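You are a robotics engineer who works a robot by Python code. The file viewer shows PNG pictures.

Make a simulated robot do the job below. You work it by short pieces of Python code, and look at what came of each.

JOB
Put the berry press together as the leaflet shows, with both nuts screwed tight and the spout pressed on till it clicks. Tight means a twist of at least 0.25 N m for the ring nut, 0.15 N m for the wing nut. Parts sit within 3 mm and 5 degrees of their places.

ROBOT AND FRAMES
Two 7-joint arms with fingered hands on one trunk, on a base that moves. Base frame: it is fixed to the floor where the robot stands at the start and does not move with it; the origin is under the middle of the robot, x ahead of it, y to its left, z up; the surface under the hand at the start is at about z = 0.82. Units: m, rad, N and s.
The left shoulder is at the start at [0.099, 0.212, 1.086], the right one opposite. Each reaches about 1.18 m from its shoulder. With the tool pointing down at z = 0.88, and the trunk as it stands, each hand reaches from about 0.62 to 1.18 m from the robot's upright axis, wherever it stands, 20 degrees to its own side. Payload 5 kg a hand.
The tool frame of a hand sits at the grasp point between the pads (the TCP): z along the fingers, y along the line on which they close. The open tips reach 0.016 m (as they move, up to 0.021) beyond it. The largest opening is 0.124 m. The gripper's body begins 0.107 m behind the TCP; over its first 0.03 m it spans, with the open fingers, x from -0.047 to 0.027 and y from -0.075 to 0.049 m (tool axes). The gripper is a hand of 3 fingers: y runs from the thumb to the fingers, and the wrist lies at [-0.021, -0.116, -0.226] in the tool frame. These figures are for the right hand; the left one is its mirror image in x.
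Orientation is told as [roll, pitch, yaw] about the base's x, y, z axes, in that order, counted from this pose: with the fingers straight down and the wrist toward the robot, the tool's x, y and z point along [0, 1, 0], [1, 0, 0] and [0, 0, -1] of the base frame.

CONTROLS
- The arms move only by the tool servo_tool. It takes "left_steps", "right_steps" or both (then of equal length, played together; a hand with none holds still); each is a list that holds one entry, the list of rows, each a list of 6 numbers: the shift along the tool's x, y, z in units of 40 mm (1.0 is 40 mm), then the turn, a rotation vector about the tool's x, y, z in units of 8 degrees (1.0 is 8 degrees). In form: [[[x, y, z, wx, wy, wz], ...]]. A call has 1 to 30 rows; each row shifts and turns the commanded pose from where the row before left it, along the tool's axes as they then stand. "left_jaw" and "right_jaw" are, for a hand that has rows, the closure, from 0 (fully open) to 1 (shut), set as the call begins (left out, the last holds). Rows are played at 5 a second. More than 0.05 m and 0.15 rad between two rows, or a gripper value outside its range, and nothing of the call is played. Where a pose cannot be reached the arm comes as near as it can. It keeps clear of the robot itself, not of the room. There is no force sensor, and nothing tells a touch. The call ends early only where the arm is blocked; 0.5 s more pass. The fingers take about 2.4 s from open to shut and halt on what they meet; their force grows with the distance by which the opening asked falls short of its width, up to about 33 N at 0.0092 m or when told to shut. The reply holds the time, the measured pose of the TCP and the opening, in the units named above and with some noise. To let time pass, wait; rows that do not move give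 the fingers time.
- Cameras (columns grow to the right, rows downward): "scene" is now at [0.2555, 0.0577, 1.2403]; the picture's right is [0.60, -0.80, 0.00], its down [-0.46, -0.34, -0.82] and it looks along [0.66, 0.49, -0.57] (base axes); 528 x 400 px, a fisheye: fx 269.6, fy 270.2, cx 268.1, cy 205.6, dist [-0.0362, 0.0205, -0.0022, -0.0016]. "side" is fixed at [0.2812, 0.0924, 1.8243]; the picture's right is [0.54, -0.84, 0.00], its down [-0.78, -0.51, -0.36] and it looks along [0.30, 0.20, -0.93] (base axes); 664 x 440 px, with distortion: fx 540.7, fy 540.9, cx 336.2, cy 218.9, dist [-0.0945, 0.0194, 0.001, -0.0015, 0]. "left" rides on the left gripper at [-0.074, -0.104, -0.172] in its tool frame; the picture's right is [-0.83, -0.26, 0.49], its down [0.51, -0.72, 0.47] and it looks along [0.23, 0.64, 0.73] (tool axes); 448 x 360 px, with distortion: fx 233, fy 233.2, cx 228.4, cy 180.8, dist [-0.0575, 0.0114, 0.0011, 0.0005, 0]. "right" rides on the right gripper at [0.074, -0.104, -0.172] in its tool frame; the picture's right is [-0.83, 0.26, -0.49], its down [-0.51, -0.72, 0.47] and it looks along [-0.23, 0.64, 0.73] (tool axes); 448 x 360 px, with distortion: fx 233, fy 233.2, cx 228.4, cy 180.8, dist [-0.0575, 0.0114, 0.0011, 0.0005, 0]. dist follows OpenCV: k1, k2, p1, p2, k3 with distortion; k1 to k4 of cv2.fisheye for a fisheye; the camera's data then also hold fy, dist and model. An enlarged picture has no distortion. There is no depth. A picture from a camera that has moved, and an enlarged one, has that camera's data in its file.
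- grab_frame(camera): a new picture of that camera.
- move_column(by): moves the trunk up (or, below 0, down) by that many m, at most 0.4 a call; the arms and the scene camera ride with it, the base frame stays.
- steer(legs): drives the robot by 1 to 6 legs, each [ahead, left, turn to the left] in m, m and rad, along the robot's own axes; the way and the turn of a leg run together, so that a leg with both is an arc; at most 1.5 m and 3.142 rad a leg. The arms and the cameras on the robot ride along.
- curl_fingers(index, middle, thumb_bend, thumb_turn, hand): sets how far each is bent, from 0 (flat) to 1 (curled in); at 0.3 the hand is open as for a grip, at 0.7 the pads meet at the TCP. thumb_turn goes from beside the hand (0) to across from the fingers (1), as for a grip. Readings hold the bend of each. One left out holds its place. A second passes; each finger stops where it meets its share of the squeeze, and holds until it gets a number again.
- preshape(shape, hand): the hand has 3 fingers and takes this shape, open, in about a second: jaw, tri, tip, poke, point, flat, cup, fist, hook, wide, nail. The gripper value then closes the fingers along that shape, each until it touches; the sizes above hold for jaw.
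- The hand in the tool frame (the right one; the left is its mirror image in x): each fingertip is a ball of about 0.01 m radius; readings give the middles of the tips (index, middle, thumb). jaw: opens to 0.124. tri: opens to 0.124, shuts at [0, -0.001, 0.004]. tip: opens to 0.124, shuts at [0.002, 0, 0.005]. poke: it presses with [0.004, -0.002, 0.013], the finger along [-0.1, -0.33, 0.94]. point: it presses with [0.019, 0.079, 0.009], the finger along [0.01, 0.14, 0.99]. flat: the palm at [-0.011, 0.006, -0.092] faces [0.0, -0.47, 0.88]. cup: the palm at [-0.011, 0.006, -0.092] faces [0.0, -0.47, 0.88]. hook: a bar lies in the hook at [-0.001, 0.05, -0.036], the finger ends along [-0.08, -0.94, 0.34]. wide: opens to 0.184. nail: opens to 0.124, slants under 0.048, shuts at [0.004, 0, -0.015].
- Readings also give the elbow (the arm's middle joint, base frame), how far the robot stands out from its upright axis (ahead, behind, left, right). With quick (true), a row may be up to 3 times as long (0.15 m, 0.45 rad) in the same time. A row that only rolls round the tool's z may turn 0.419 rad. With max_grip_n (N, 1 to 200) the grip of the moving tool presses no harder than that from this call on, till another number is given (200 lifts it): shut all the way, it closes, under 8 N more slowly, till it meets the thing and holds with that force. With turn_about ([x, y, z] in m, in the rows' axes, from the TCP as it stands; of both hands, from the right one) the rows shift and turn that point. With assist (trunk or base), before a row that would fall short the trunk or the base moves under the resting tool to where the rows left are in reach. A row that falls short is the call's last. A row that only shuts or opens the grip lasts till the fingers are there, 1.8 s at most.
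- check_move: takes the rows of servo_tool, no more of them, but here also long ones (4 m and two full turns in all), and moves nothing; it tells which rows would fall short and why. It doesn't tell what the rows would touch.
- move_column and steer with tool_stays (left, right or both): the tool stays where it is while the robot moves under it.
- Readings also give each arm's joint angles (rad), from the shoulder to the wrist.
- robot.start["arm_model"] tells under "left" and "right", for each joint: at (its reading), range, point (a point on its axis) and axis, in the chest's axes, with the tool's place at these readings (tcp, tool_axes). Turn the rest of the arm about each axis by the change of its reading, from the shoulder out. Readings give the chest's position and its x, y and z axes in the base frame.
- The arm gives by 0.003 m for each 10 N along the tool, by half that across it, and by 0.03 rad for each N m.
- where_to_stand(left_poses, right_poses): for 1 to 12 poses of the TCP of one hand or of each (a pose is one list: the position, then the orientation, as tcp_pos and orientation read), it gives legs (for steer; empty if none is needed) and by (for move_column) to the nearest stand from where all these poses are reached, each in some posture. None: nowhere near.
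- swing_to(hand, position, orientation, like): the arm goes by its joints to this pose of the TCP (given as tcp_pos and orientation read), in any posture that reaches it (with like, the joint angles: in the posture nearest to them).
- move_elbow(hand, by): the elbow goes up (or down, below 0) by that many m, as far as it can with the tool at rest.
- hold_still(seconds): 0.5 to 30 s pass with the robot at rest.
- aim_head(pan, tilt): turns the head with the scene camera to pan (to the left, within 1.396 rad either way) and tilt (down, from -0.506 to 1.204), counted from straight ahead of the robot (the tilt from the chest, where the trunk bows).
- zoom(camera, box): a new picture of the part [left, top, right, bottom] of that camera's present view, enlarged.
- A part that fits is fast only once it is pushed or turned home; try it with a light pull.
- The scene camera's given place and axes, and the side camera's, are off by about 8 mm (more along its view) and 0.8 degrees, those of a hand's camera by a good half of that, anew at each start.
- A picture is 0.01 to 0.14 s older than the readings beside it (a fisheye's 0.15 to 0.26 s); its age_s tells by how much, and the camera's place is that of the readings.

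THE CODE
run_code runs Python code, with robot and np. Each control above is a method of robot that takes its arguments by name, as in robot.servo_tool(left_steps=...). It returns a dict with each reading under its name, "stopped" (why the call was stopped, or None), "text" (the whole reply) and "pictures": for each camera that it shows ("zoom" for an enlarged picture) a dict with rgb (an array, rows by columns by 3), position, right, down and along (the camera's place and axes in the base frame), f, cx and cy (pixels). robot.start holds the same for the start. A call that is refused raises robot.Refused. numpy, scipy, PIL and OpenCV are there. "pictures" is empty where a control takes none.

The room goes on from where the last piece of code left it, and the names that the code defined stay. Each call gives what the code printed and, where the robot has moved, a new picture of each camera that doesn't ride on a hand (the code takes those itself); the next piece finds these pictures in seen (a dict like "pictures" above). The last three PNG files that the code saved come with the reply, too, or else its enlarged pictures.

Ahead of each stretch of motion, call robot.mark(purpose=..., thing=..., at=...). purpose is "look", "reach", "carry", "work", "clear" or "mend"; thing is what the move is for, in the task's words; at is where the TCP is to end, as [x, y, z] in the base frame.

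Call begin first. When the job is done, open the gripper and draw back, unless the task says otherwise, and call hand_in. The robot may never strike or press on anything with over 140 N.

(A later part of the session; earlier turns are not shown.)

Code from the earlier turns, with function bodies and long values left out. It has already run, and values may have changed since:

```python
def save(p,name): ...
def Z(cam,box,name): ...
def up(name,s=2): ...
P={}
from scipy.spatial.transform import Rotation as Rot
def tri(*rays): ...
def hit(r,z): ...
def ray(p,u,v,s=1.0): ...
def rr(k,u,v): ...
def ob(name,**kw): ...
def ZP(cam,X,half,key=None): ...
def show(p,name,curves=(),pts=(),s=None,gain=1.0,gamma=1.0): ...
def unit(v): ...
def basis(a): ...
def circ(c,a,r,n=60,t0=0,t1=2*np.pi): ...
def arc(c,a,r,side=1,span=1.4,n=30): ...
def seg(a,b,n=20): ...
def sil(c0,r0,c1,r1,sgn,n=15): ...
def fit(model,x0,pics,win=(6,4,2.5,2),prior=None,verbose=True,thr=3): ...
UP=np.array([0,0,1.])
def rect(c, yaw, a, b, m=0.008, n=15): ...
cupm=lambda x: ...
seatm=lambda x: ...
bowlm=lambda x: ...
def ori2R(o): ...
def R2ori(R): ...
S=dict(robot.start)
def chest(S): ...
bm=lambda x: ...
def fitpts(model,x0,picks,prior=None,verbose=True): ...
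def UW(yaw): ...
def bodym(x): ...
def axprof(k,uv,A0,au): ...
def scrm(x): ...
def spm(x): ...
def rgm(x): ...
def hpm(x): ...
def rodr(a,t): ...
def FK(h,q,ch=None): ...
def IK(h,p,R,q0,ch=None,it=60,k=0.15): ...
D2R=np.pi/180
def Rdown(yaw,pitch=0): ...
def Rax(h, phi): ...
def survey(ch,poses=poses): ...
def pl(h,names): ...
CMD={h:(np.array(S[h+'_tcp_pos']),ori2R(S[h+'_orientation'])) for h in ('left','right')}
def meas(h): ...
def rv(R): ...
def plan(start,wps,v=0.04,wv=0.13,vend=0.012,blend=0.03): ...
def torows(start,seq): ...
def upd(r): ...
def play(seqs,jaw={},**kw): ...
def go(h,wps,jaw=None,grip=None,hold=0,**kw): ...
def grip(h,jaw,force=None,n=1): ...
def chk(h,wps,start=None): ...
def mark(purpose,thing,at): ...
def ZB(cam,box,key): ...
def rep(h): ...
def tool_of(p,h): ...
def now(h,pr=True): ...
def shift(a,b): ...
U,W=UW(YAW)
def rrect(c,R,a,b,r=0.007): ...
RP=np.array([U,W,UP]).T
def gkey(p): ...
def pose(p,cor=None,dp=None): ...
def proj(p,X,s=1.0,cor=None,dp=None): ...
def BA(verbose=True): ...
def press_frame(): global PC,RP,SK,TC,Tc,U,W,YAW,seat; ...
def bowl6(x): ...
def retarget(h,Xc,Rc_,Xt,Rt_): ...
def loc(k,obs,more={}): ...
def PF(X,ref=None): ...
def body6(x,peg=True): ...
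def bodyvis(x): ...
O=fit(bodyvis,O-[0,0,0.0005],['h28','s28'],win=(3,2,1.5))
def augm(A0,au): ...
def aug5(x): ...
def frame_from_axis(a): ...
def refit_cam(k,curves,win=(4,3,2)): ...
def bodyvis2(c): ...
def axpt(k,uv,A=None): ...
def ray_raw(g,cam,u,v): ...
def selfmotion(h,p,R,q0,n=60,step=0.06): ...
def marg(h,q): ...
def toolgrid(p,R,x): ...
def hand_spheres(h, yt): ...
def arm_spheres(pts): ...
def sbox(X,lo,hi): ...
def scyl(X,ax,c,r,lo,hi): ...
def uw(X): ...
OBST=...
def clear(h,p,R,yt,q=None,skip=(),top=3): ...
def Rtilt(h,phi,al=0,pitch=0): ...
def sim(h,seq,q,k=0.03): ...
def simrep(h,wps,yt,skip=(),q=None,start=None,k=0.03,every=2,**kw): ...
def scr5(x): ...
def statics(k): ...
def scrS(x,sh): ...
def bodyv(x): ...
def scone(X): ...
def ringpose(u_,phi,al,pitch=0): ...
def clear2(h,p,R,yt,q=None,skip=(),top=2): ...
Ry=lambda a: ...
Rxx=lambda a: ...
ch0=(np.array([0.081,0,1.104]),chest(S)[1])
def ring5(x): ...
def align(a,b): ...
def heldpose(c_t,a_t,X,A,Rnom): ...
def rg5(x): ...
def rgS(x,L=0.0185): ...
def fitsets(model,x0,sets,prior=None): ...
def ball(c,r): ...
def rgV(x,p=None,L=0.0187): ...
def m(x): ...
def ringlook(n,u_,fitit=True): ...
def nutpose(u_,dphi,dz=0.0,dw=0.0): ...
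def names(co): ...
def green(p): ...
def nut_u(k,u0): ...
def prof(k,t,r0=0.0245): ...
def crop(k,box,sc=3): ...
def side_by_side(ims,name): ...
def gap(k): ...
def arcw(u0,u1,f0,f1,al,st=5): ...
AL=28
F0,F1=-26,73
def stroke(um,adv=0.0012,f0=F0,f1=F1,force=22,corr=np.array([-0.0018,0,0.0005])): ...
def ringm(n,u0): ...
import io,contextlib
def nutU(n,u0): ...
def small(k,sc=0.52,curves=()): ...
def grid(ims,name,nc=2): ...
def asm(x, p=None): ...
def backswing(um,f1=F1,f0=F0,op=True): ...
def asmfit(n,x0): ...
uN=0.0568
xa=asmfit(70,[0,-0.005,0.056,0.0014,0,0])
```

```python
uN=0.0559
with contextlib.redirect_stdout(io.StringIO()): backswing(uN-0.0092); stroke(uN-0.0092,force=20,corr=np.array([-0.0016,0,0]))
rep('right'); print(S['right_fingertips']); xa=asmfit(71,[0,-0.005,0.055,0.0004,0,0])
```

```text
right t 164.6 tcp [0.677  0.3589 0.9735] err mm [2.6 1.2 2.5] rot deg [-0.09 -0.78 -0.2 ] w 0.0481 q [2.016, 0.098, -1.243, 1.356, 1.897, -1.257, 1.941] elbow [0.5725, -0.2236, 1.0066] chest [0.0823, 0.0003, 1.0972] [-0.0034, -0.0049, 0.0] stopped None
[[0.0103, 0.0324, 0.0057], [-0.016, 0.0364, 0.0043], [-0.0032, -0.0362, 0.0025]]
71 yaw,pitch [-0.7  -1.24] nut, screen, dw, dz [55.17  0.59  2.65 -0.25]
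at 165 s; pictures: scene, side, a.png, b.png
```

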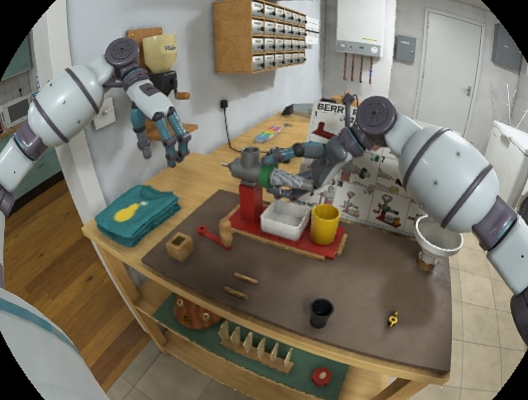

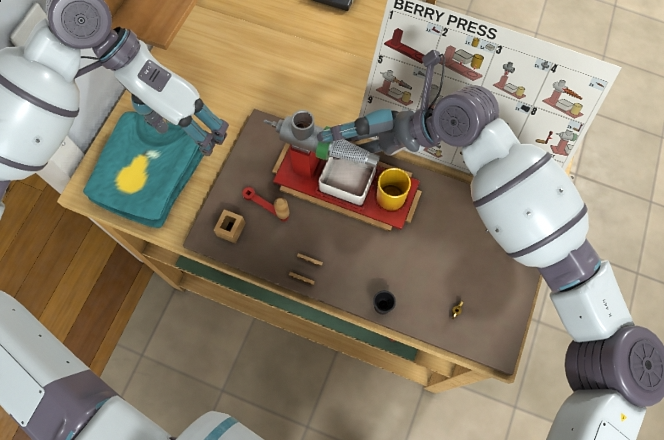

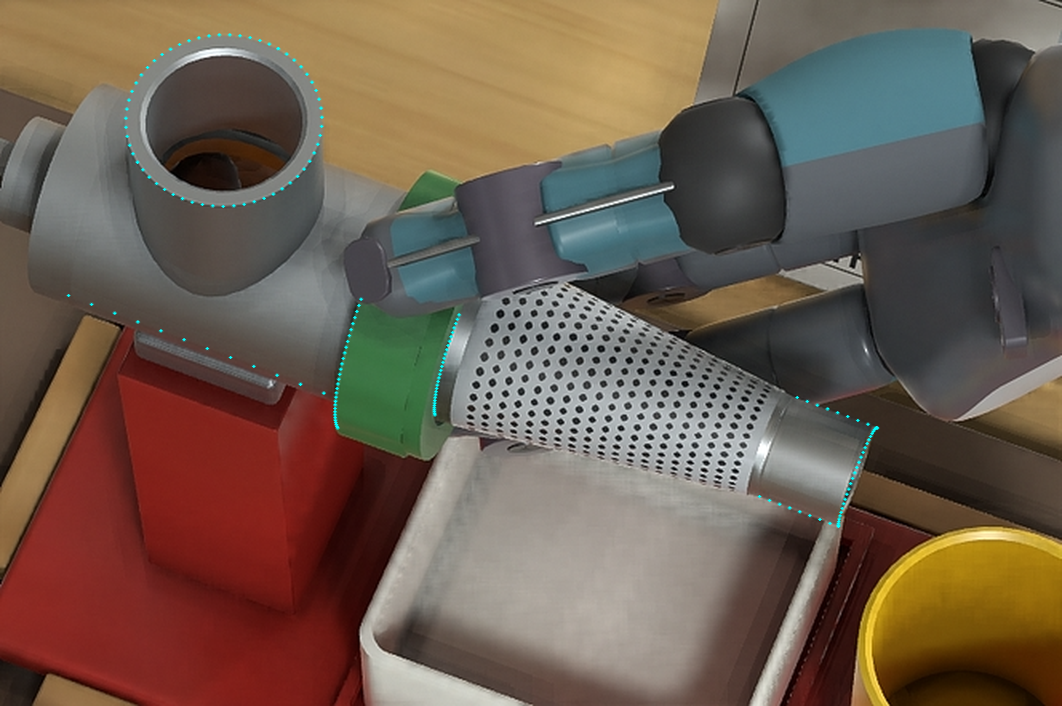

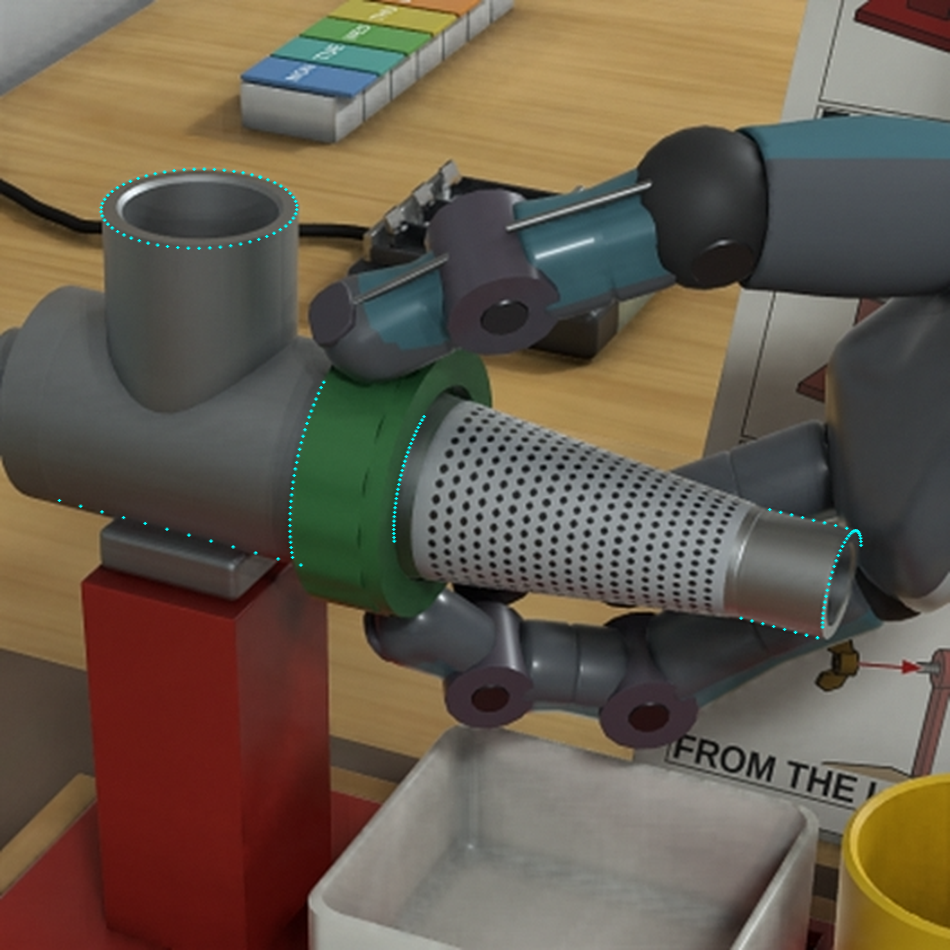

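```python
def avgerr(h,n=8):
    E=[]
    for i in range(n):
        p,R=now(h,False); E.append(np.r_[(p-CMD[h][0])@RP*1000,rv(R@CMD[h][1].T)@RP/D2R])
    E=np.array(E); print('err in press frame mm/deg',np.round(E.mean(0),2),'sd',np.round(E.std(0),2)); return E.mean(0)
e=avgerr('right'); print('torque ~',e[3]*D2R/0.03)
```

```text
err in press frame mm/deg [-0.14  0.91  2.11  0.74 -0.31 -0.21] sd [0. 0. 0. 0. 0. 0.]
torque ~ 0.42794561389392427
at 165 s; pictures: none, as the robot has not moved
```

```python
p,R=CMD['right']; Q=rodr(-U,6*D2R); c=O+W*0.0015
w=(c+Q@(p-c)+W*0.0005+UP*0.001,Q@R)
print(clear('right',w[0],w[1],0.036,None,('screen','barrel'),3))
mark('work','ring nut',w[0])
go('right',[w],jaw=1,grip=27,hold=3,wv=0.04)
e=avgerr('right',1); print('torque ~',e[3]*D2R/0.03,S['right_fingertips'])
xa=asmfit(72,[0,-0.02,0.055,0.0004,0.0025,0])
```

```text
[(11, 'post', 'idx2'), (12, 'bowl', 'mid0'), (13, 'neck', 'thumb3')]
right t 166.3 tcp [0.6763 0.3585 0.9734] err mm [1.1 0.7 1.7] rot deg [ 0.16 -0.78  0.01] w 0.0472 q [2.004, 0.077, -1.229, 1.306, 1.957, -1.307, 1.957] elbow [0.5726, -0.2149, 1.0018] chest [0.0823, 0.0004, 1.0972] [-0.0034, -0.0049, 0.0] stopped None
err in press frame mm/deg [-0.36  1.15  0.52  0.99 -0.09  0.03] sd [0. 0. 0. 0. 0. 0.]
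torque ~ 0.5771161309581135 [[0.0103, 0.0324, 0.0057], [-0.0154, 0.0363, 0.0053], [-0.001, -0.0356, 0.004]]
72 yaw,pitch [-0.82 -0.75] nut, screen, dw, dz [55.01  0.41  2.69 -0.26]
at 166 s; pictures: scene, side, a.png, b.png
```

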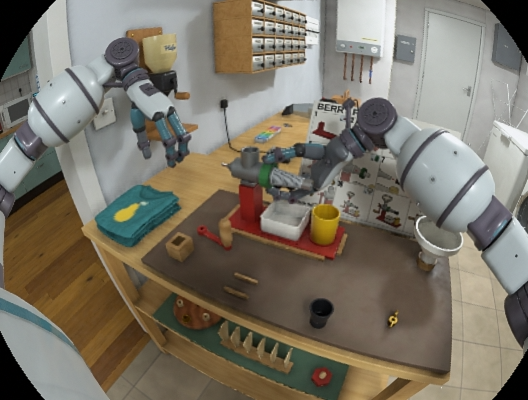

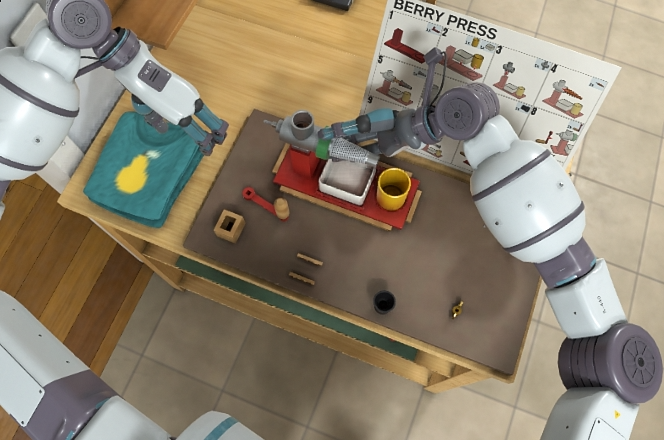

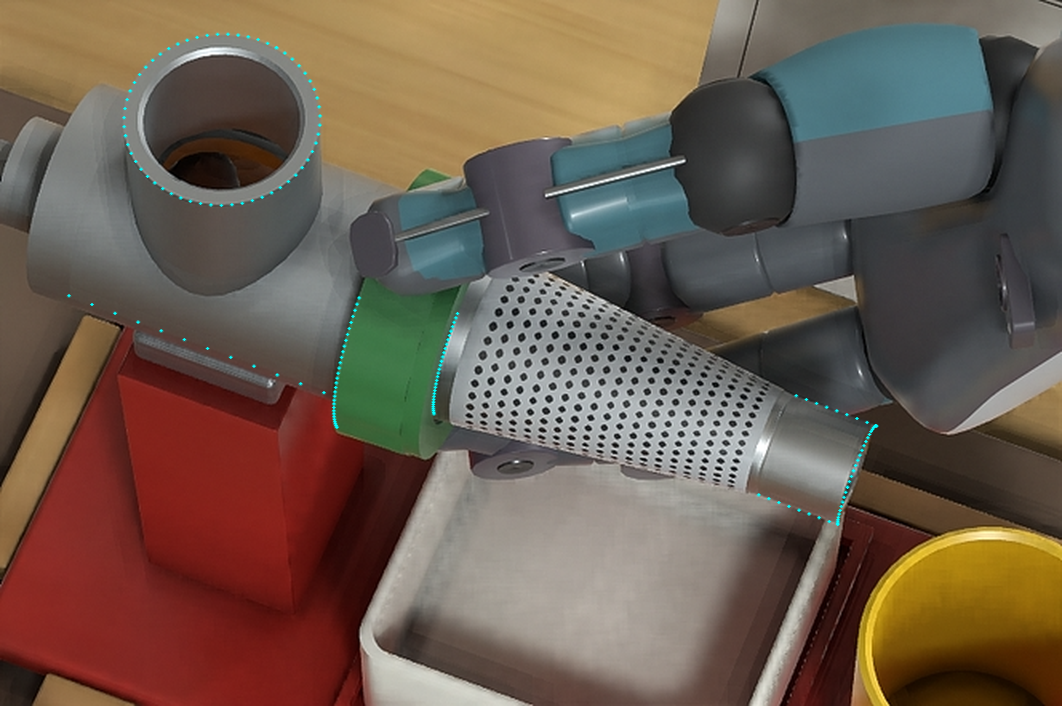

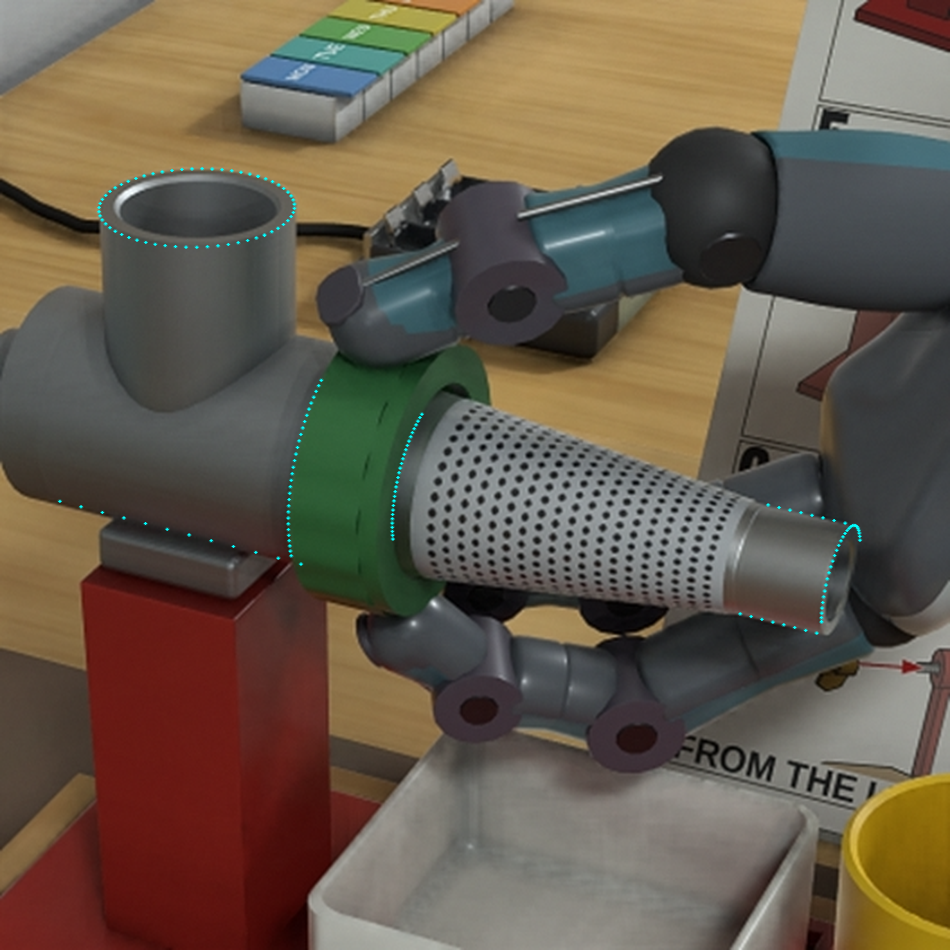

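```python
SP=np.array([0.5005,0.1296,0.8764])
ZP('side',SP-UP*0.02,0.04,'s73'); ZP('scene',SP-UP*0.02,0.045,'h73')
def spV(x,p=None):
    c=np.array(x[:3]); b=c-UP*x[5]
    return [circ(c,UP,x[3],60),sil(c-UP*0.004,x[3]-0.0004,b+UP*0.003,x[4],1,10),sil(c-UP*0.004,x[3]-0.0004,b+UP*0.003,x[4],-1,10),circ(b,UP,x[4],40)]
xs=np.r_[SP,0.0198,0.0144,0.045]
show('s73','a.png',spV(xs),gamma=0.55); show('h73','b.png',spV(xs),gamma=0.55)
```

```text
at 166 s; pictures: a.png, b.png
```

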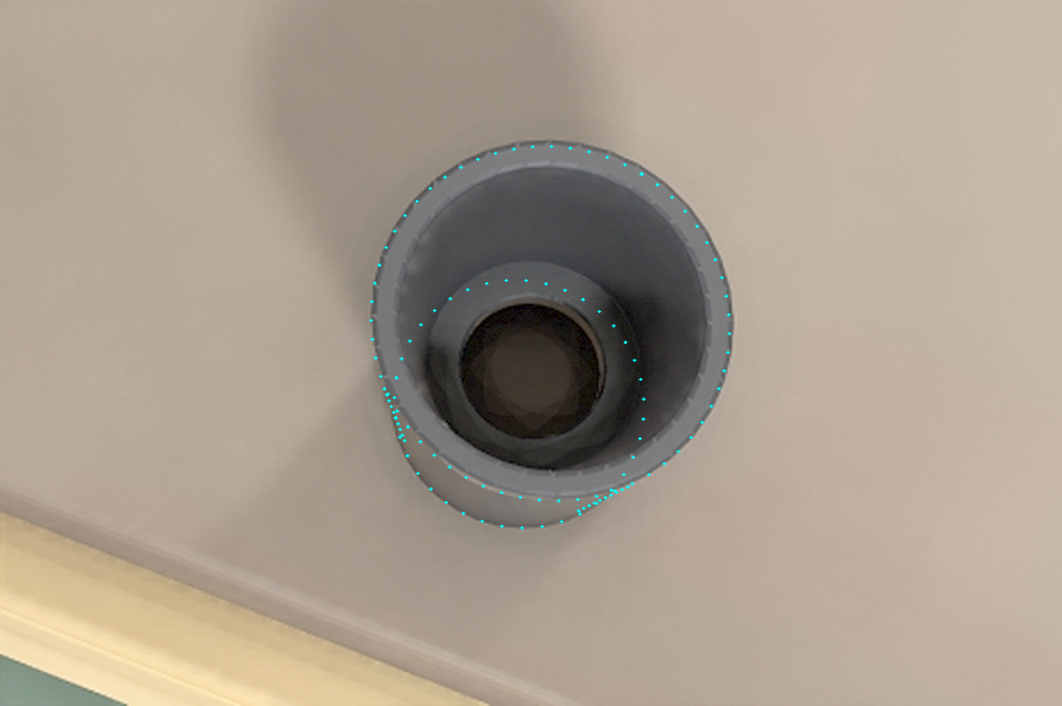

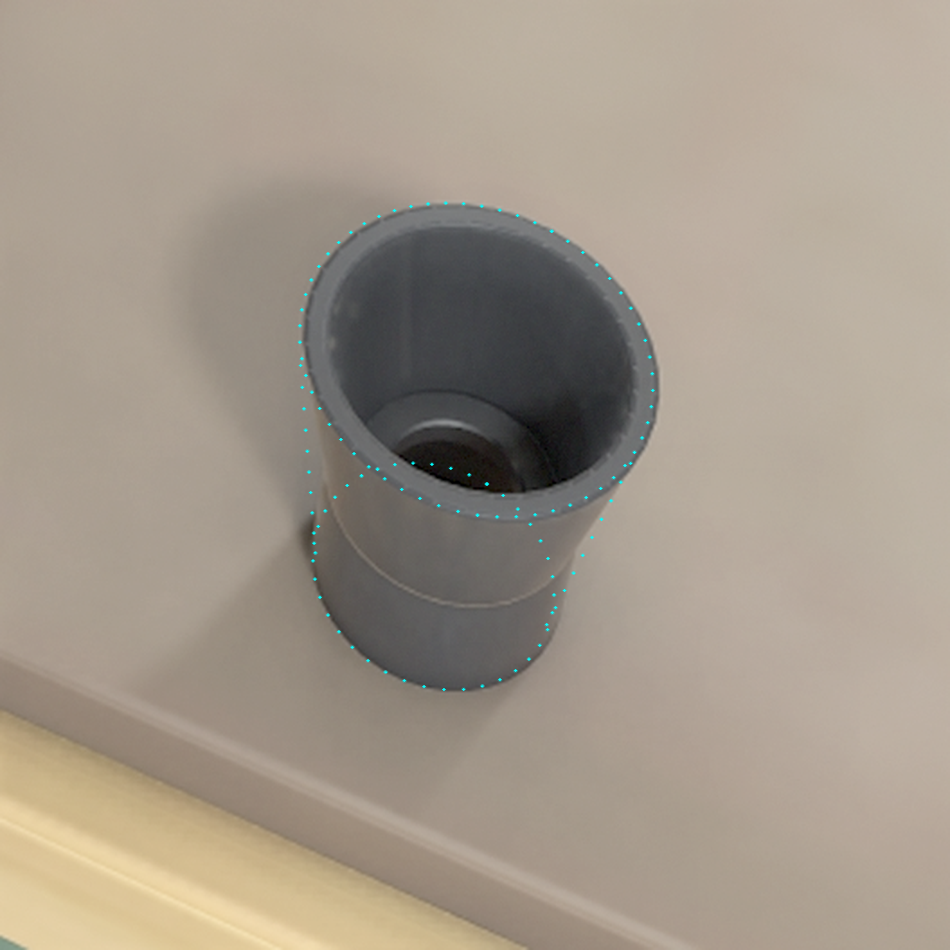

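```python
GS=np.array([-0.003,0.0,0.0])
def spose(yaw,z,pitch=0):
    R=Rdown(yaw*D2R,pitch*D2R); return np.r_[SP[:2],z]-R@GS,R
w0=ringpose(0.048,60,28); w1=ringpose(0.052,38,28); w1=(w1[0]+UP*0.004,w1[1]); w2=ringpose(0.075,20,34); w2=(w2[0]+UP*0.035,w2[1]); w3=ringpose(0.12,8,50); w3=(w3[0]+UP*0.075-W*0.02,w3[1])
for yaw in (25,45,65):
    print('yaw',yaw)
    wps=[w0,w1,w2,w3,spose(yaw,0.96),spose(yaw,0.905)]
    q=simrep('right',wps,0.045,every=3,blend=0.012)
    q2=simrep('right',[spose(yaw,0.862)],0.045,q=q,start=wps[-1],every=5,skip=('spout',))
    print(np.round(q2,2))
```

```text
yaw 25
0 [49.2  4.9  4.1] e0.000 m0.49 elb [ 0.57 -0.22  1.01] [(10, 'barrel', 'idx2'), (11, 'bowl', 'mid0')]
3 [52.5  4.2  6. ] e0.000 m0.57 elb [ 0.57 -0.26  1.02] [(11, 'barrel', 'idx2'), (11, 'screen', 'idx2')]
6 [62.5  2.1 20. ] e0.000 m0.64 elb [ 0.57 -0.29  1.04] [(8, 'screen', 'mid2'), (10, 'barrel', 'idx2')]
9 [97.1 -8.7 60. ] e0.000 m0.70 elb [ 0.57 -0.32  1.1 ] [(22, 'screen', 'mid2'), (46, 'barrel', 'idx2')]
12 [149.1 -66.7  60.4] e0.000 m0.54 elb [ 0.55 -0.35  1.16] [(32, 'screen', 'mid2'), (86, 'barrel', 'idx2')]
15 [ 205.7 -159.1   16.5] e0.000 m0.30 elb [ 0.54 -0.36  1.2 ] [(93, 'cup', 'mid1'), (94, 'spout', 'thumb3')]
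18 [ 237.1 -210.3  -46.2] e0.000 m0.15 elb [ 0.54 -0.35  1.2 ] [(36, 'spout', 'thumb3'), (76, 'mat', 'idx2')]
19 [ 237.1 -210.3  -62.7] e0.000 m0.14 elb [ 0.55 -0.35  1.19] [(23, 'spout', 'thumb3'), (60, 'mat', 'idx2')]
0 [ 237.1 -210.3  -77.6] e0.000 m0.14 elb [ 0.55 -0.35  1.18] [(45, 'mat', 'idx2'), (52, 'table', 'thumb3')]
2 [ 237.1 -210.3 -105.7] e0.000 m0.14 elb [ 0.55 -0.35  1.16] [(17, 'mat', 'idx2'), (24, 'table', 'thumb3')]
[ 2.35  0.36 -1.71  2.37  0.96 -1.44  1.66]
yaw 45
0 [49.2  4.9  4.1] e0.000 m0.49 elb [ 0.57 -0.22  1.01] [(10, 'barrel', 'idx2'), (11, 'bowl', 'mid0')]
3 [52.6  4.1  6.1] e0.000 m0.57 elb [ 0.57 -0.26  1.02] [(11, 'barrel', 'idx2'), (11, 'screen', 'idx2')]
6 [63.4  2.1 21.3] e0.000 m0.64 elb [ 0.57 -0.29  1.04] [(8, 'screen', 'mid2'), (11, 'barrel', 'idx2')]
9 [99.4 -9.9 62.2] e0.000 m0.70 elb [ 0.56 -0.32  1.1 ] [(24, 'screen', 'mid2'), (49, 'barrel', 'idx2')]
12 [147.1 -63.5  62. ] e0.000 m0.56 elb [ 0.55 -0.35  1.15] [(30, 'screen', 'mid2'), (82, 'barrel', 'idx2')]
15 [ 194.4 -140.9   25.5] e0.000 m0.36 elb [ 0.54 -0.38  1.17] [(74, 'screen', 'mid1'), (86, 'cup', 'mid2')]
18 [ 237.5 -211.2  -19.4] e0.000 m0.17 elb [ 0.53 -0.4   1.19] [(61, 'spout', 'thumb3'), (103, 'mat', 'thumb3')]
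20 [ 237.5 -211.2  -62.7] e0.000 m0.15 elb [ 0.54 -0.4   1.16] [(23, 'spout', 'thumb3'), (60, 'mat', 'thumb3')]
0 [ 237.5 -211.2  -77.6] e0.000 m0.15 elb [ 0.54 -0.39  1.15] [(45, 'mat', 'thumb3'), (52, 'table', 'thumb3')]
2 [ 237.5 -211.2 -105.7] e0.000 m0.15 elb [ 0.54 -0.39  1.12] [(17, 'mat', 'idx2'), (24, 'table', 'thumb3')]
[ 2.27  0.46 -1.65  2.37  0.98 -1.23  1.25]
yaw 65
0 [49.2  4.9  4.1] e0.000 m0.49 elb [ 0.57 -0.22  1.01] [(10, 'barrel', 'idx2'), (11, 'bowl', 'mid0')]
3 [52.6  4.1  6.1] e0.000 m0.57 elb [ 0.57 -0.26  1.02] [(11, 'barrel', 'idx2'), (11, 'screen', 'idx2')]
6 [63.2  2.1 21.1] e0.000 m0.64 elb [ 0.57 -0.29  1.04] [(8, 'screen', 'mid2'), (11, 'barrel', 'idx2')]
9 [99.  -9.7 61.8] e0.000 m0.70 elb [ 0.57 -0.32  1.1 ] [(24, 'screen', 'mid2'), (48, 'barrel', 'idx2')]
12 [141.5 -54.2  66.5] e0.000 m0.59 elb [ 0.55 -0.35  1.14] [(30, 'screen', 'mid2'), (77, 'barrel', 'idx2')]
15 [ 178.9 -115.3   37.7] e0.000 m0.45 elb [ 0.54 -0.38  1.15] [(50, 'screen', 'mid1'), (83, 'cup', 'mid2')]
18 [ 216.4 -176.5    9. ] e0.000 m0.31 elb [ 0.53 -0.41  1.16] [(84, 'spout', 'thumb3'), (105, 'cup', 'mid1')]
21 [ 238.2 -212.   -46. ] e0.000 m0.21 elb [ 0.53 -0.42  1.14] [(37, 'spout', 'thumb3'), (76, 'mat', 'thumb3')]
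22 [ 238.2 -212.   -62.7] e0.000 m0.20 elb [ 0.53 -0.42  1.13] [(23, 'spout', 'thumb3'), (59, 'mat', 'thumb3')]
0 [ 238.2 -212.   -77.6] e0.000 m0.20 elb [ 0.53 -0.42  1.12] [(44, 'mat', 'thumb3'), (52, 'table', 'thumb3')]
2 [ 238.2 -212.  -105.7] e0.000 m0.20 elb [ 0.53 -0.42  1.1 ] [(16, 'mat', 'thumb3'), (24, 'table', 'thumb3')]
[ 2.2   0.53 -1.59  2.32  1.13 -1.06  0.77]
at 166 s; pictures: none, as the robot has not moved
```

```python
q0=np.array([1.651,0.271,-1.19,1.934,0.288,-0.632,1.937])
for f in (10,20,30,40):
    R=Rax('right',f); p=O+U*0.158-R@GS; q,e,m,pts=IK('right',p,R,q0,ch0,k=0.03)
    print(f,round(m,2),np.round(pts[3],2),clear('right',p,R,0.026,q,('screen','spout'),3),clear('right',p,R,0.04,q,('screen','spout'),2))
```

```text
10 0.57 [ 0.47 -0.39  0.85] [(20, 'mat', 'fore0.20'), (23, 'table', 'fore0.20'), (27, 'cup', 'mid1')] [(20, 'mat', 'fore0.20'), (23, 'table', 'fore0.20')]
20 0.56 [ 0.48 -0.39  0.86] [(18, 'cup', 'mid1'), (35, 'mat', 'fore0.20'), (38, 'table', 'fore0.20')] [(20, 'cup', 'mid1'), (35, 'mat', 'fore0.20')]
30 0.57 [ 0.48 -0.39  0.87] [(9, 'cup', 'mid1'), (49, 'bowl', 'mid1'), (49, 'mat', 'fore0.20')] [(10, 'cup', 'mid1'), (44, 'bowl', 'mid1')]
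40 0.59 [ 0.49 -0.38  0.88] [(-1, 'cup', 'mid1'), (45, 'bowl', 'mid1'), (62, 'base', 'mid0')] [(-1, 'cup', 'mid1'), (39, 'bowl', 'mid1')]
at 166 s; pictures: none, as the robot has not moved
```

```python
mark('clear','ring nut',w3[0])
grip('right',0.45)
ZS=0.862
wps=[w0,w1,w2,w3,spose(45,0.965),spose(45,0.905),spose(45,ZS)]
mark('reach','spout',wps[-1][0])
go('right',wps,hold=3,blend=0.012,vend=0.008)
ZP('side',SP-UP*0.01,0.07,'s74'); ZP('scene',SP-UP*0.01,0.07,'h74'); ZP('right',SP-UP*0.015,0.06,'r74')
show('s74','a.png',spV(xs),gamma=0.6); show('h74','b.png',spV(xs),gamma=0.6); show('r74','c.png',spV(xs),gamma=0.6)
```

```text
right t 168.0 tcp [0.6749 0.3591 0.9741] err mm [-0.3  1.3  2.4] rot deg [-0.06  0.23  0.41] w 0.0689 q [2.002, 0.073, -1.225, 1.297, 1.969, -1.319, 1.96] elbow [0.5698, -0.2142, 1.0037] chest [0.0818, 0.0004, 1.0972] [-0.0034, -0.0049, 0.0] stopped None
tips [[0.0089, 0.0445, 0.0057], [-0.0156, 0.0444, 0.0053], [-0.0002, -0.0465, 0.0038]] [0.48, 0.48, 0.48, 1.0]
right t 173.3 tcp [0.4991 0.1325 0.8643] err mm [0.7 0.8 2.3] rot deg [ 0.16  0.32 -0.08] w 0.0684 q [2.307, 0.461, -1.663, 2.368, 0.995, -1.218, 1.262] elbow [0.5387, -0.3946, 1.1318] chest [0.0819, 0.0003, 1.0987] [-0.0034, -0.0049, 0.0] stopped None
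at 173 s; pictures: scene, side, a.png, b.png, c.png
```

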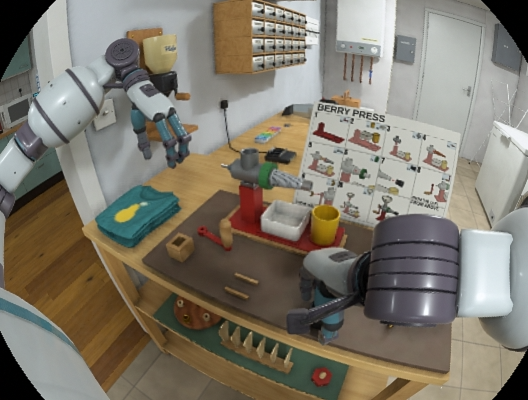

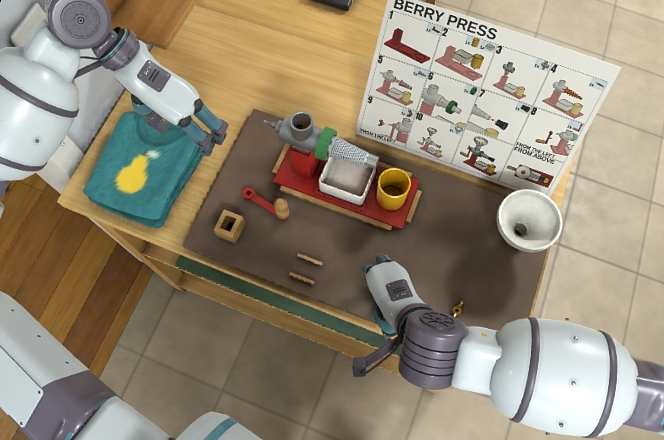

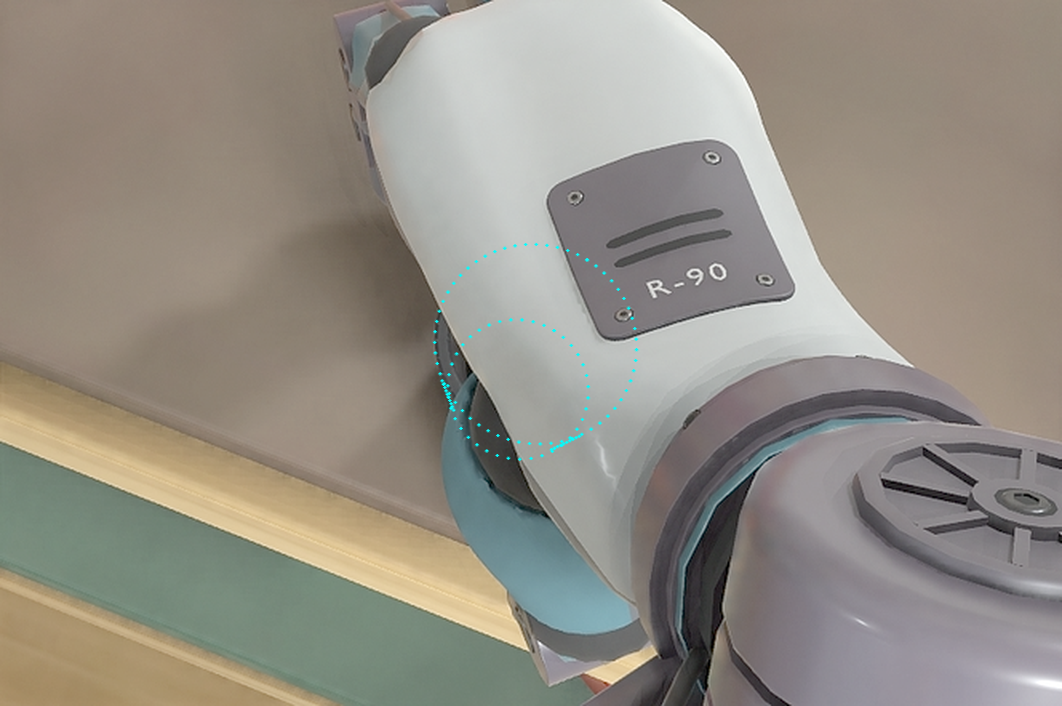

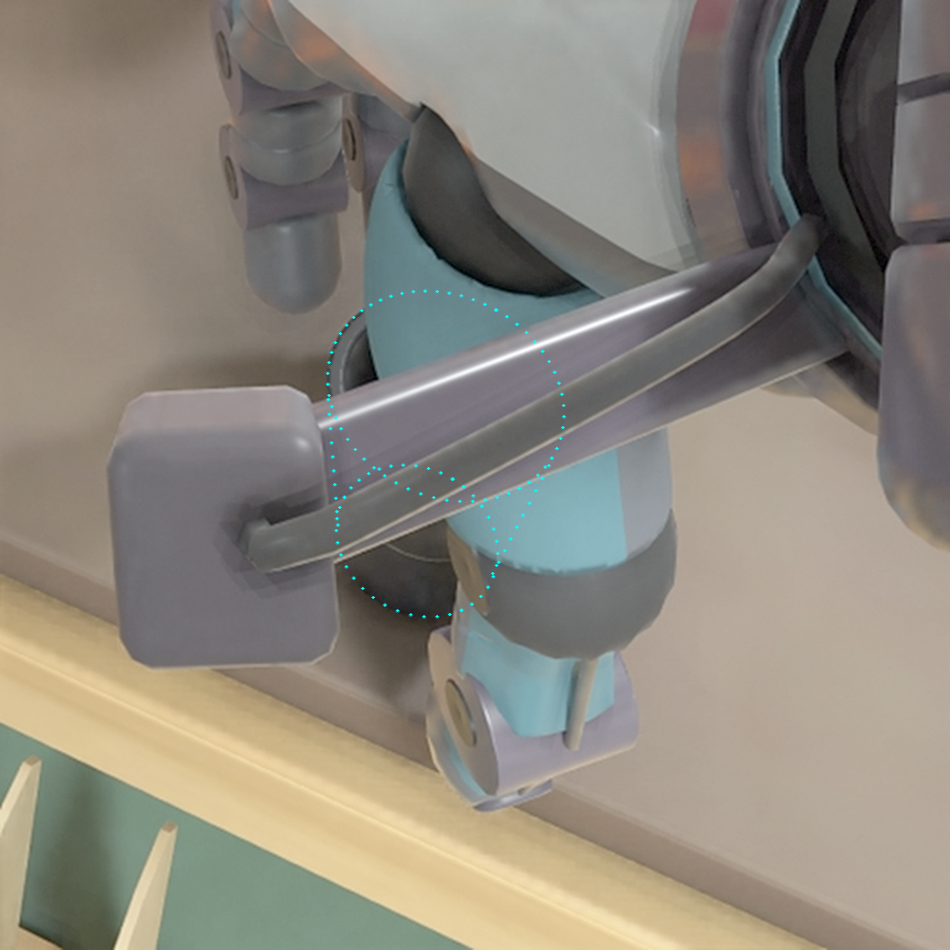

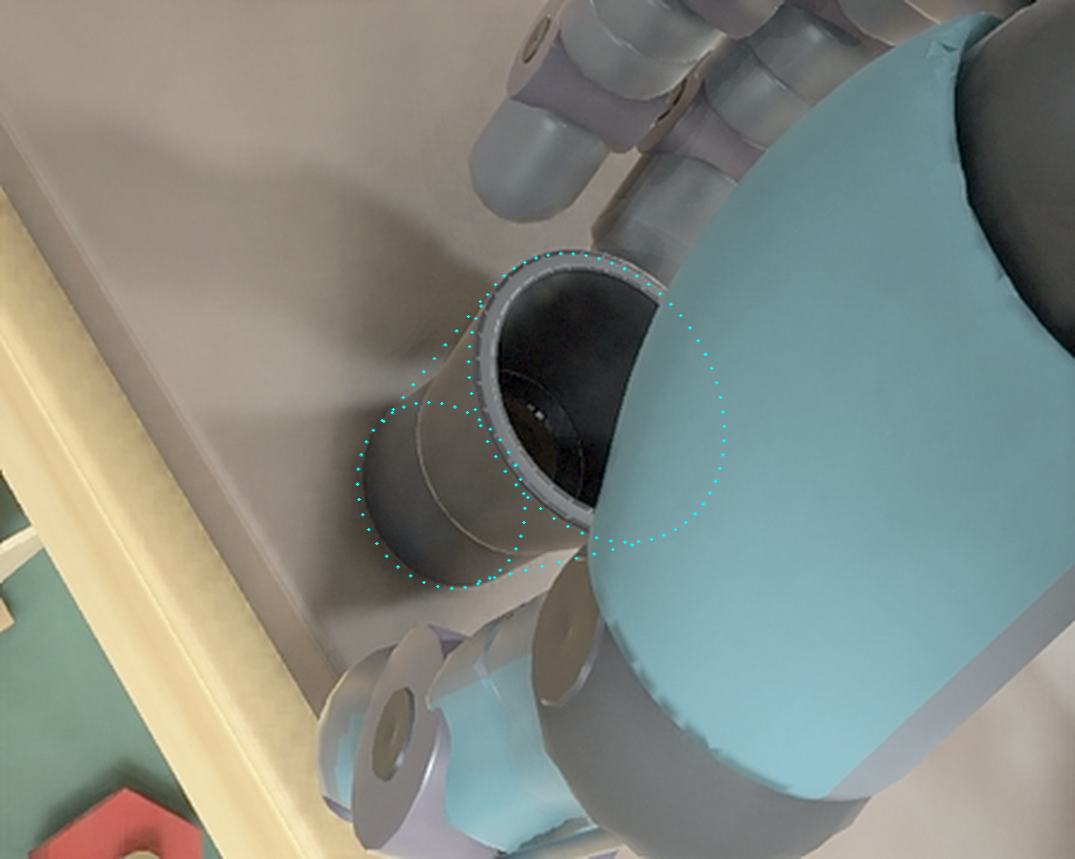

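```python
xa=asmfit(75,[0,-0.005,0.055,0.0004,0,0])
mark('reach','spout',CMD['right'][0])
grip('right',1,20)
ZP('right',SP-UP*0.015,0.06,'r76'); show('r76','c.png',spV(xs),gamma=0.6)
```

```text
75 yaw,pitch [-0.97 -0.21] nut, screen, dw, dz [54.91  0.97 -0.11 -0.36]
right t 175.8 tcp [0.4993 0.1325 0.8643] err mm [0.9 0.8 2.3] rot deg [ 0.16  0.32 -0.08] w 0.0217 q [2.307, 0.461, -1.663, 2.368, 0.995, -1.218, 1.262] elbow [0.5387, -0.3946, 1.1318] chest [0.0821, 0.0003, 1.0987] [-0.0034, -0.0049, 0.0] stopped None
tips [[0.0086, 0.0177, 0.0049], [-0.016, 0.0185, 0.0049], [0.0018, -0.0242, 0.0026]] [0.64, 0.64, 0.61, 1.0]
at 176 s; pictures: scene, side, a.png, b.png, c.png
```

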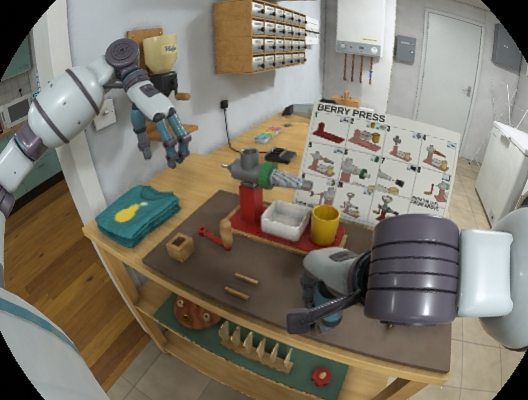

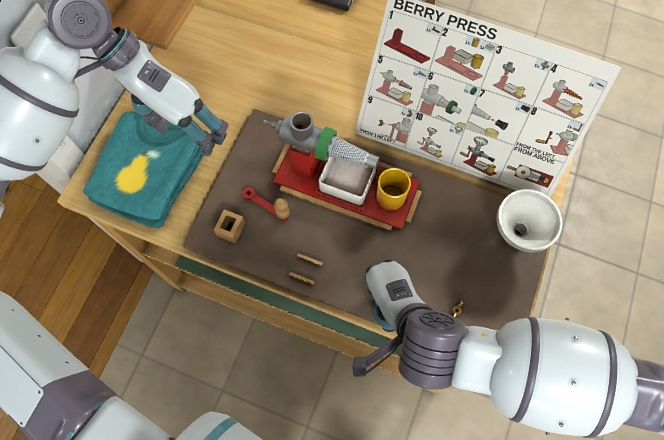

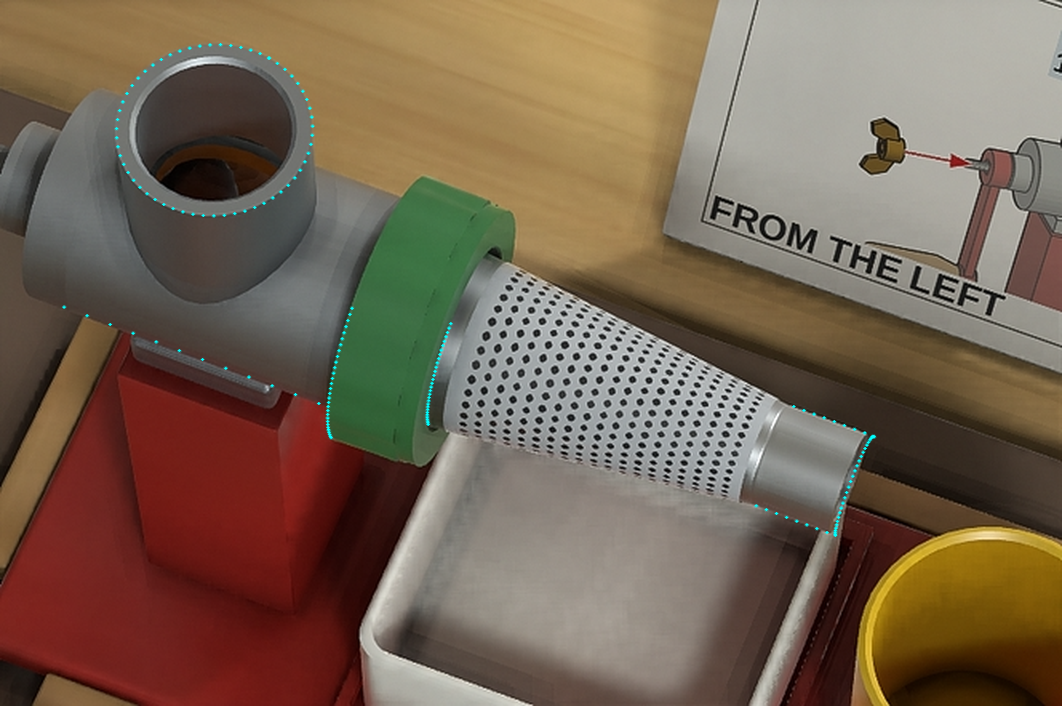

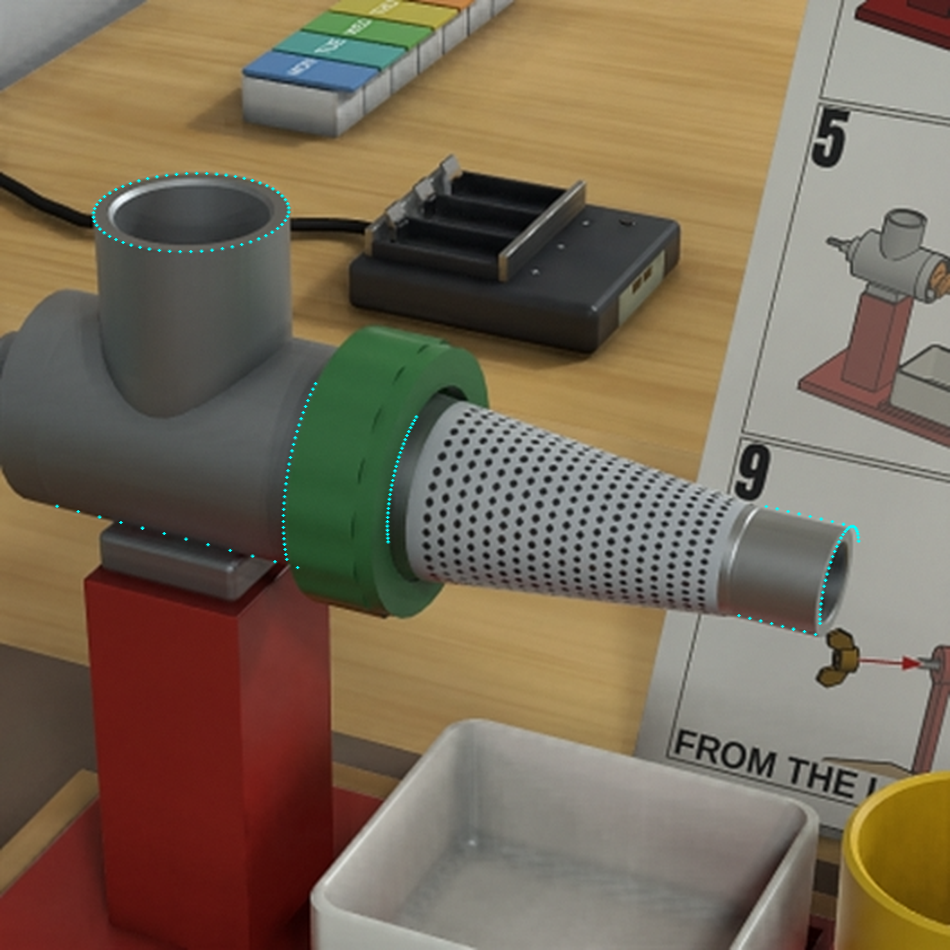

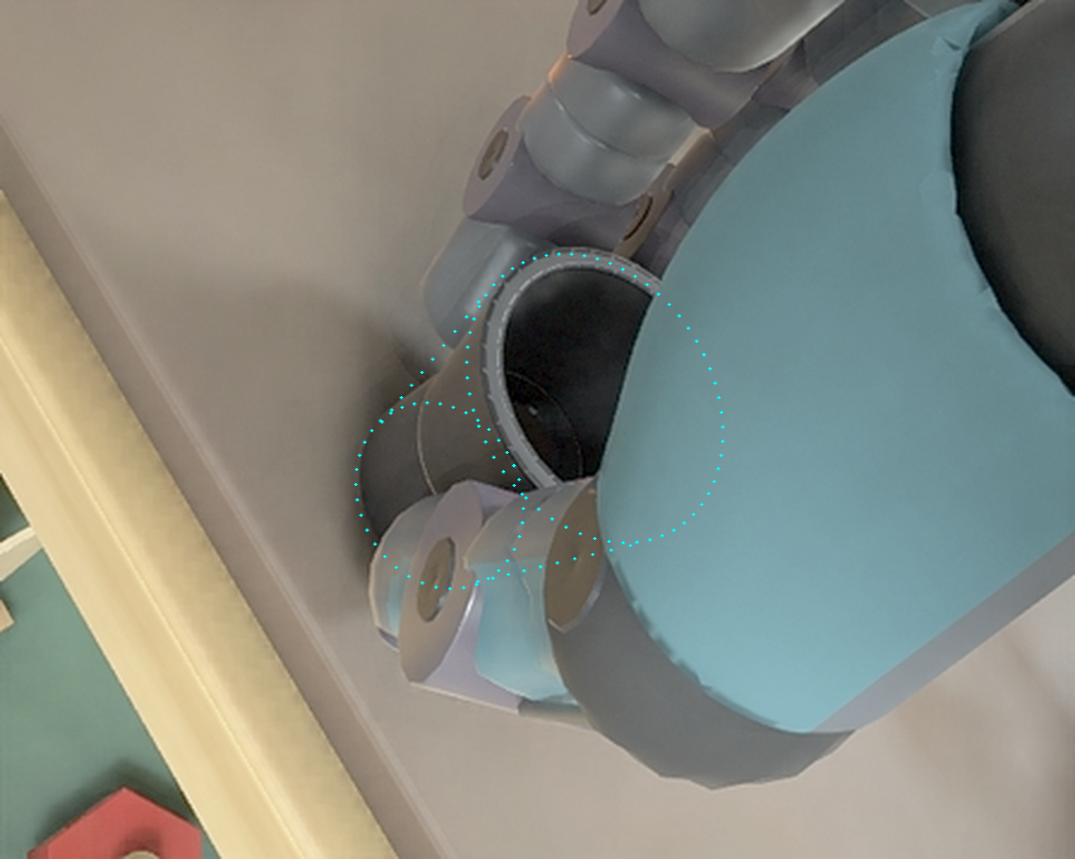

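```python
OBST.pop('spout',None)
AX=unit(U+W*xa[0]+UP*xa[1]); OB=O+W*xa[4]+UP*xa[5]; TIP=OB+AX*(0.143+xa[3]); print(PF(TIP))
SC_T=np.array([-0.0035,0,0.0325]); SA_T=np.array([0,0,-1.])
def sppose(d,phi=16,dz=0): return heldpose(SC_T,SA_T,TIP+AX*d+UP*dz,AX,Rax('right',phi))
p,R=CMD['right']; wE=sppose(0.014)
Rm=R@Rot.from_rotvec(rv(R.T@wE[1])*0.1).as_matrix(); Rm2=R@Rot.from_rotvec(rv(R.T@wE[1])*0.85).as_matrix()
wps=[(p+UP*0.035,R),(p+UP*0.085+W*0.03,Rm),(sppose(0.045)[0]+UP*0.03-W*0.02,Rm2),sppose(0.03,dz=0.002),wE]
q=simrep('right',wps,0.022,every=2,blend=0.02)
```

```text
[144.   -2.5  -0.9]
0 [ 237.5 -211.   -84.6] e0.000 m0.15 elb [ 0.54 -0.39  1.15] [(37, 'mat', 'thumb3'), (45, 'table', 'thumb3')]
2 [ 237.2 -180.9  -23.4] e0.000 m0.22 elb [ 0.52 -0.43  1.15] [(97, 'mat', 'mid2'), (105, 'table', 'mid2')]
4 [ 234.4 -150.5  -10.5] e0.000 m0.28 elb [ 0.51 -0.45  1.12] [(88, 'cup', 'mid1'), (107, 'mat', 'mid2')]
6 [ 231.4 -120.8   -0.5] e0.000 m0.34 elb [ 0.5  -0.47  1.08] [(71, 'cup', 'mid1'), (98, 'screen', 'idx1')]
8 [228.4 -91.1   9.4] e0.000 m0.39 elb [ 0.49 -0.48  1.05] [(60, 'cup', 'mid1'), (83, 'screen', 'idx1')]
10 [225.4 -61.4  19.3] e0.000 m0.44 elb [ 0.49 -0.48  1.01] [(55, 'cup', 'mid2'), (70, 'screen', 'idx2')]
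12 [222.4 -31.7  29.3] e0.000 m0.48 elb [ 0.48 -0.47  0.97] [(57, 'cup', 'mid2'), (65, 'screen', 'idx2')]
14 [212.3 -10.5  15.2] e0.000 m0.51 elb [ 0.47 -0.45  0.91] [(38, 'cup', 'mid2'), (46, 'hopper', 'palm0')]
16 [190.5  -2.4   2.3] e0.000 m0.53 elb [ 0.46 -0.42  0.86] [(21, 'cup', 'mid1'), (34, 'screen', 'thumb3')]
at 176 s; pictures: none, as the robot has not moved
```

```python
print(clear('right',wE[0],wE[1],0.022,q,(),5))
mark('carry','spout',wE[0])
go('right',wps,hold=3,blend=0.02,vend=0.008)
def spA(x,p=None):
    a=unit(U+W*x[3]+UP*x[4]); c=lambda s:x[:3]+a*s; e1=unit(np.cross(UP,a)); e2=np.cross(a,e1)
    def arcv(cc,r,t0,t1,n=30):
        t=np.radians(np.linspace(t0,t1,n)); return cc+r*(np.outer(np.cos(t),e1)+np.outer(np.sin(t),e2))
    return [arcv(c(0),0.0144,30,200),arcv(c(0.017),0.0144,30,200),circ(c(0.045),a,0.0198,60)]+[sil(c(0.001),0.0144,c(0.016),0.0144,g,8) for g in(1,-1)]+[sil(c(0.018),0.0146,c(0.044),0.0196,g,10) for g in(1,-1)]
def tipm(xa):
    a=unit(U+W*xa[0]+UP*xa[1]); c=lambda s:O+a*s+W*xa[4]+UP*xa[5]
    return [circ(c(0.143+xa[3]),a,0.0111,40)]+[sil(c(0.125+xa[3]),0.0111,c(0.141+xa[3]),0.0111,g,8) for g in(1,-1)]
xp=np.r_[TIP+AX*0.014,xa[0],xa[1]]
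ZP('side',O+U*0.16,0.045,'s77'); ZP('scene',O+U*0.16,0.05,'h77'); ZP('scene',O+U*0.05,0.075,'h77b'); refit_cam('h77b',statics(0)[5:])
print(gkey(P['h77'])==gkey(P['h77b']))
show('s77','a.png',spA(xp)+tipm(xa),gamma=0.6); show('h77','b.png',spA(xp)+tipm(xa),gamma=0.6)
ZP('right',O+U*0.16,0.05,'r77'); show('r77','c.png',spA(xp)+tipm(xa),gamma=0.6)
```

```text
[(21, 'cup', 'mid1'), (34, 'screen', 'thumb3'), (39, 'hopper', 'wrist0'), (40, 'mat', 'fore0.16'), (42, 'table', 'fore0.20')]
right t 179.9 tcp [0.6955 0.2177 0.9727] err mm [0.8 0.6 2.7] rot deg [-0.14 -0.04 -0.08] w 0.0206 q [1.618, 0.522, -1.112, 1.993, 0.805, -0.506, 2.133] elbow [0.4676, -0.4249, 0.8599] chest [0.0821, 0.0, 1.0975] [-0.0034, -0.0049, 0.0] stopped None
cam h77b [ 0.   0.   0.1 -0.  -0.1 -0.1]
True
at 180 s; pictures: scene, side, a.png, b.png, c.png
```

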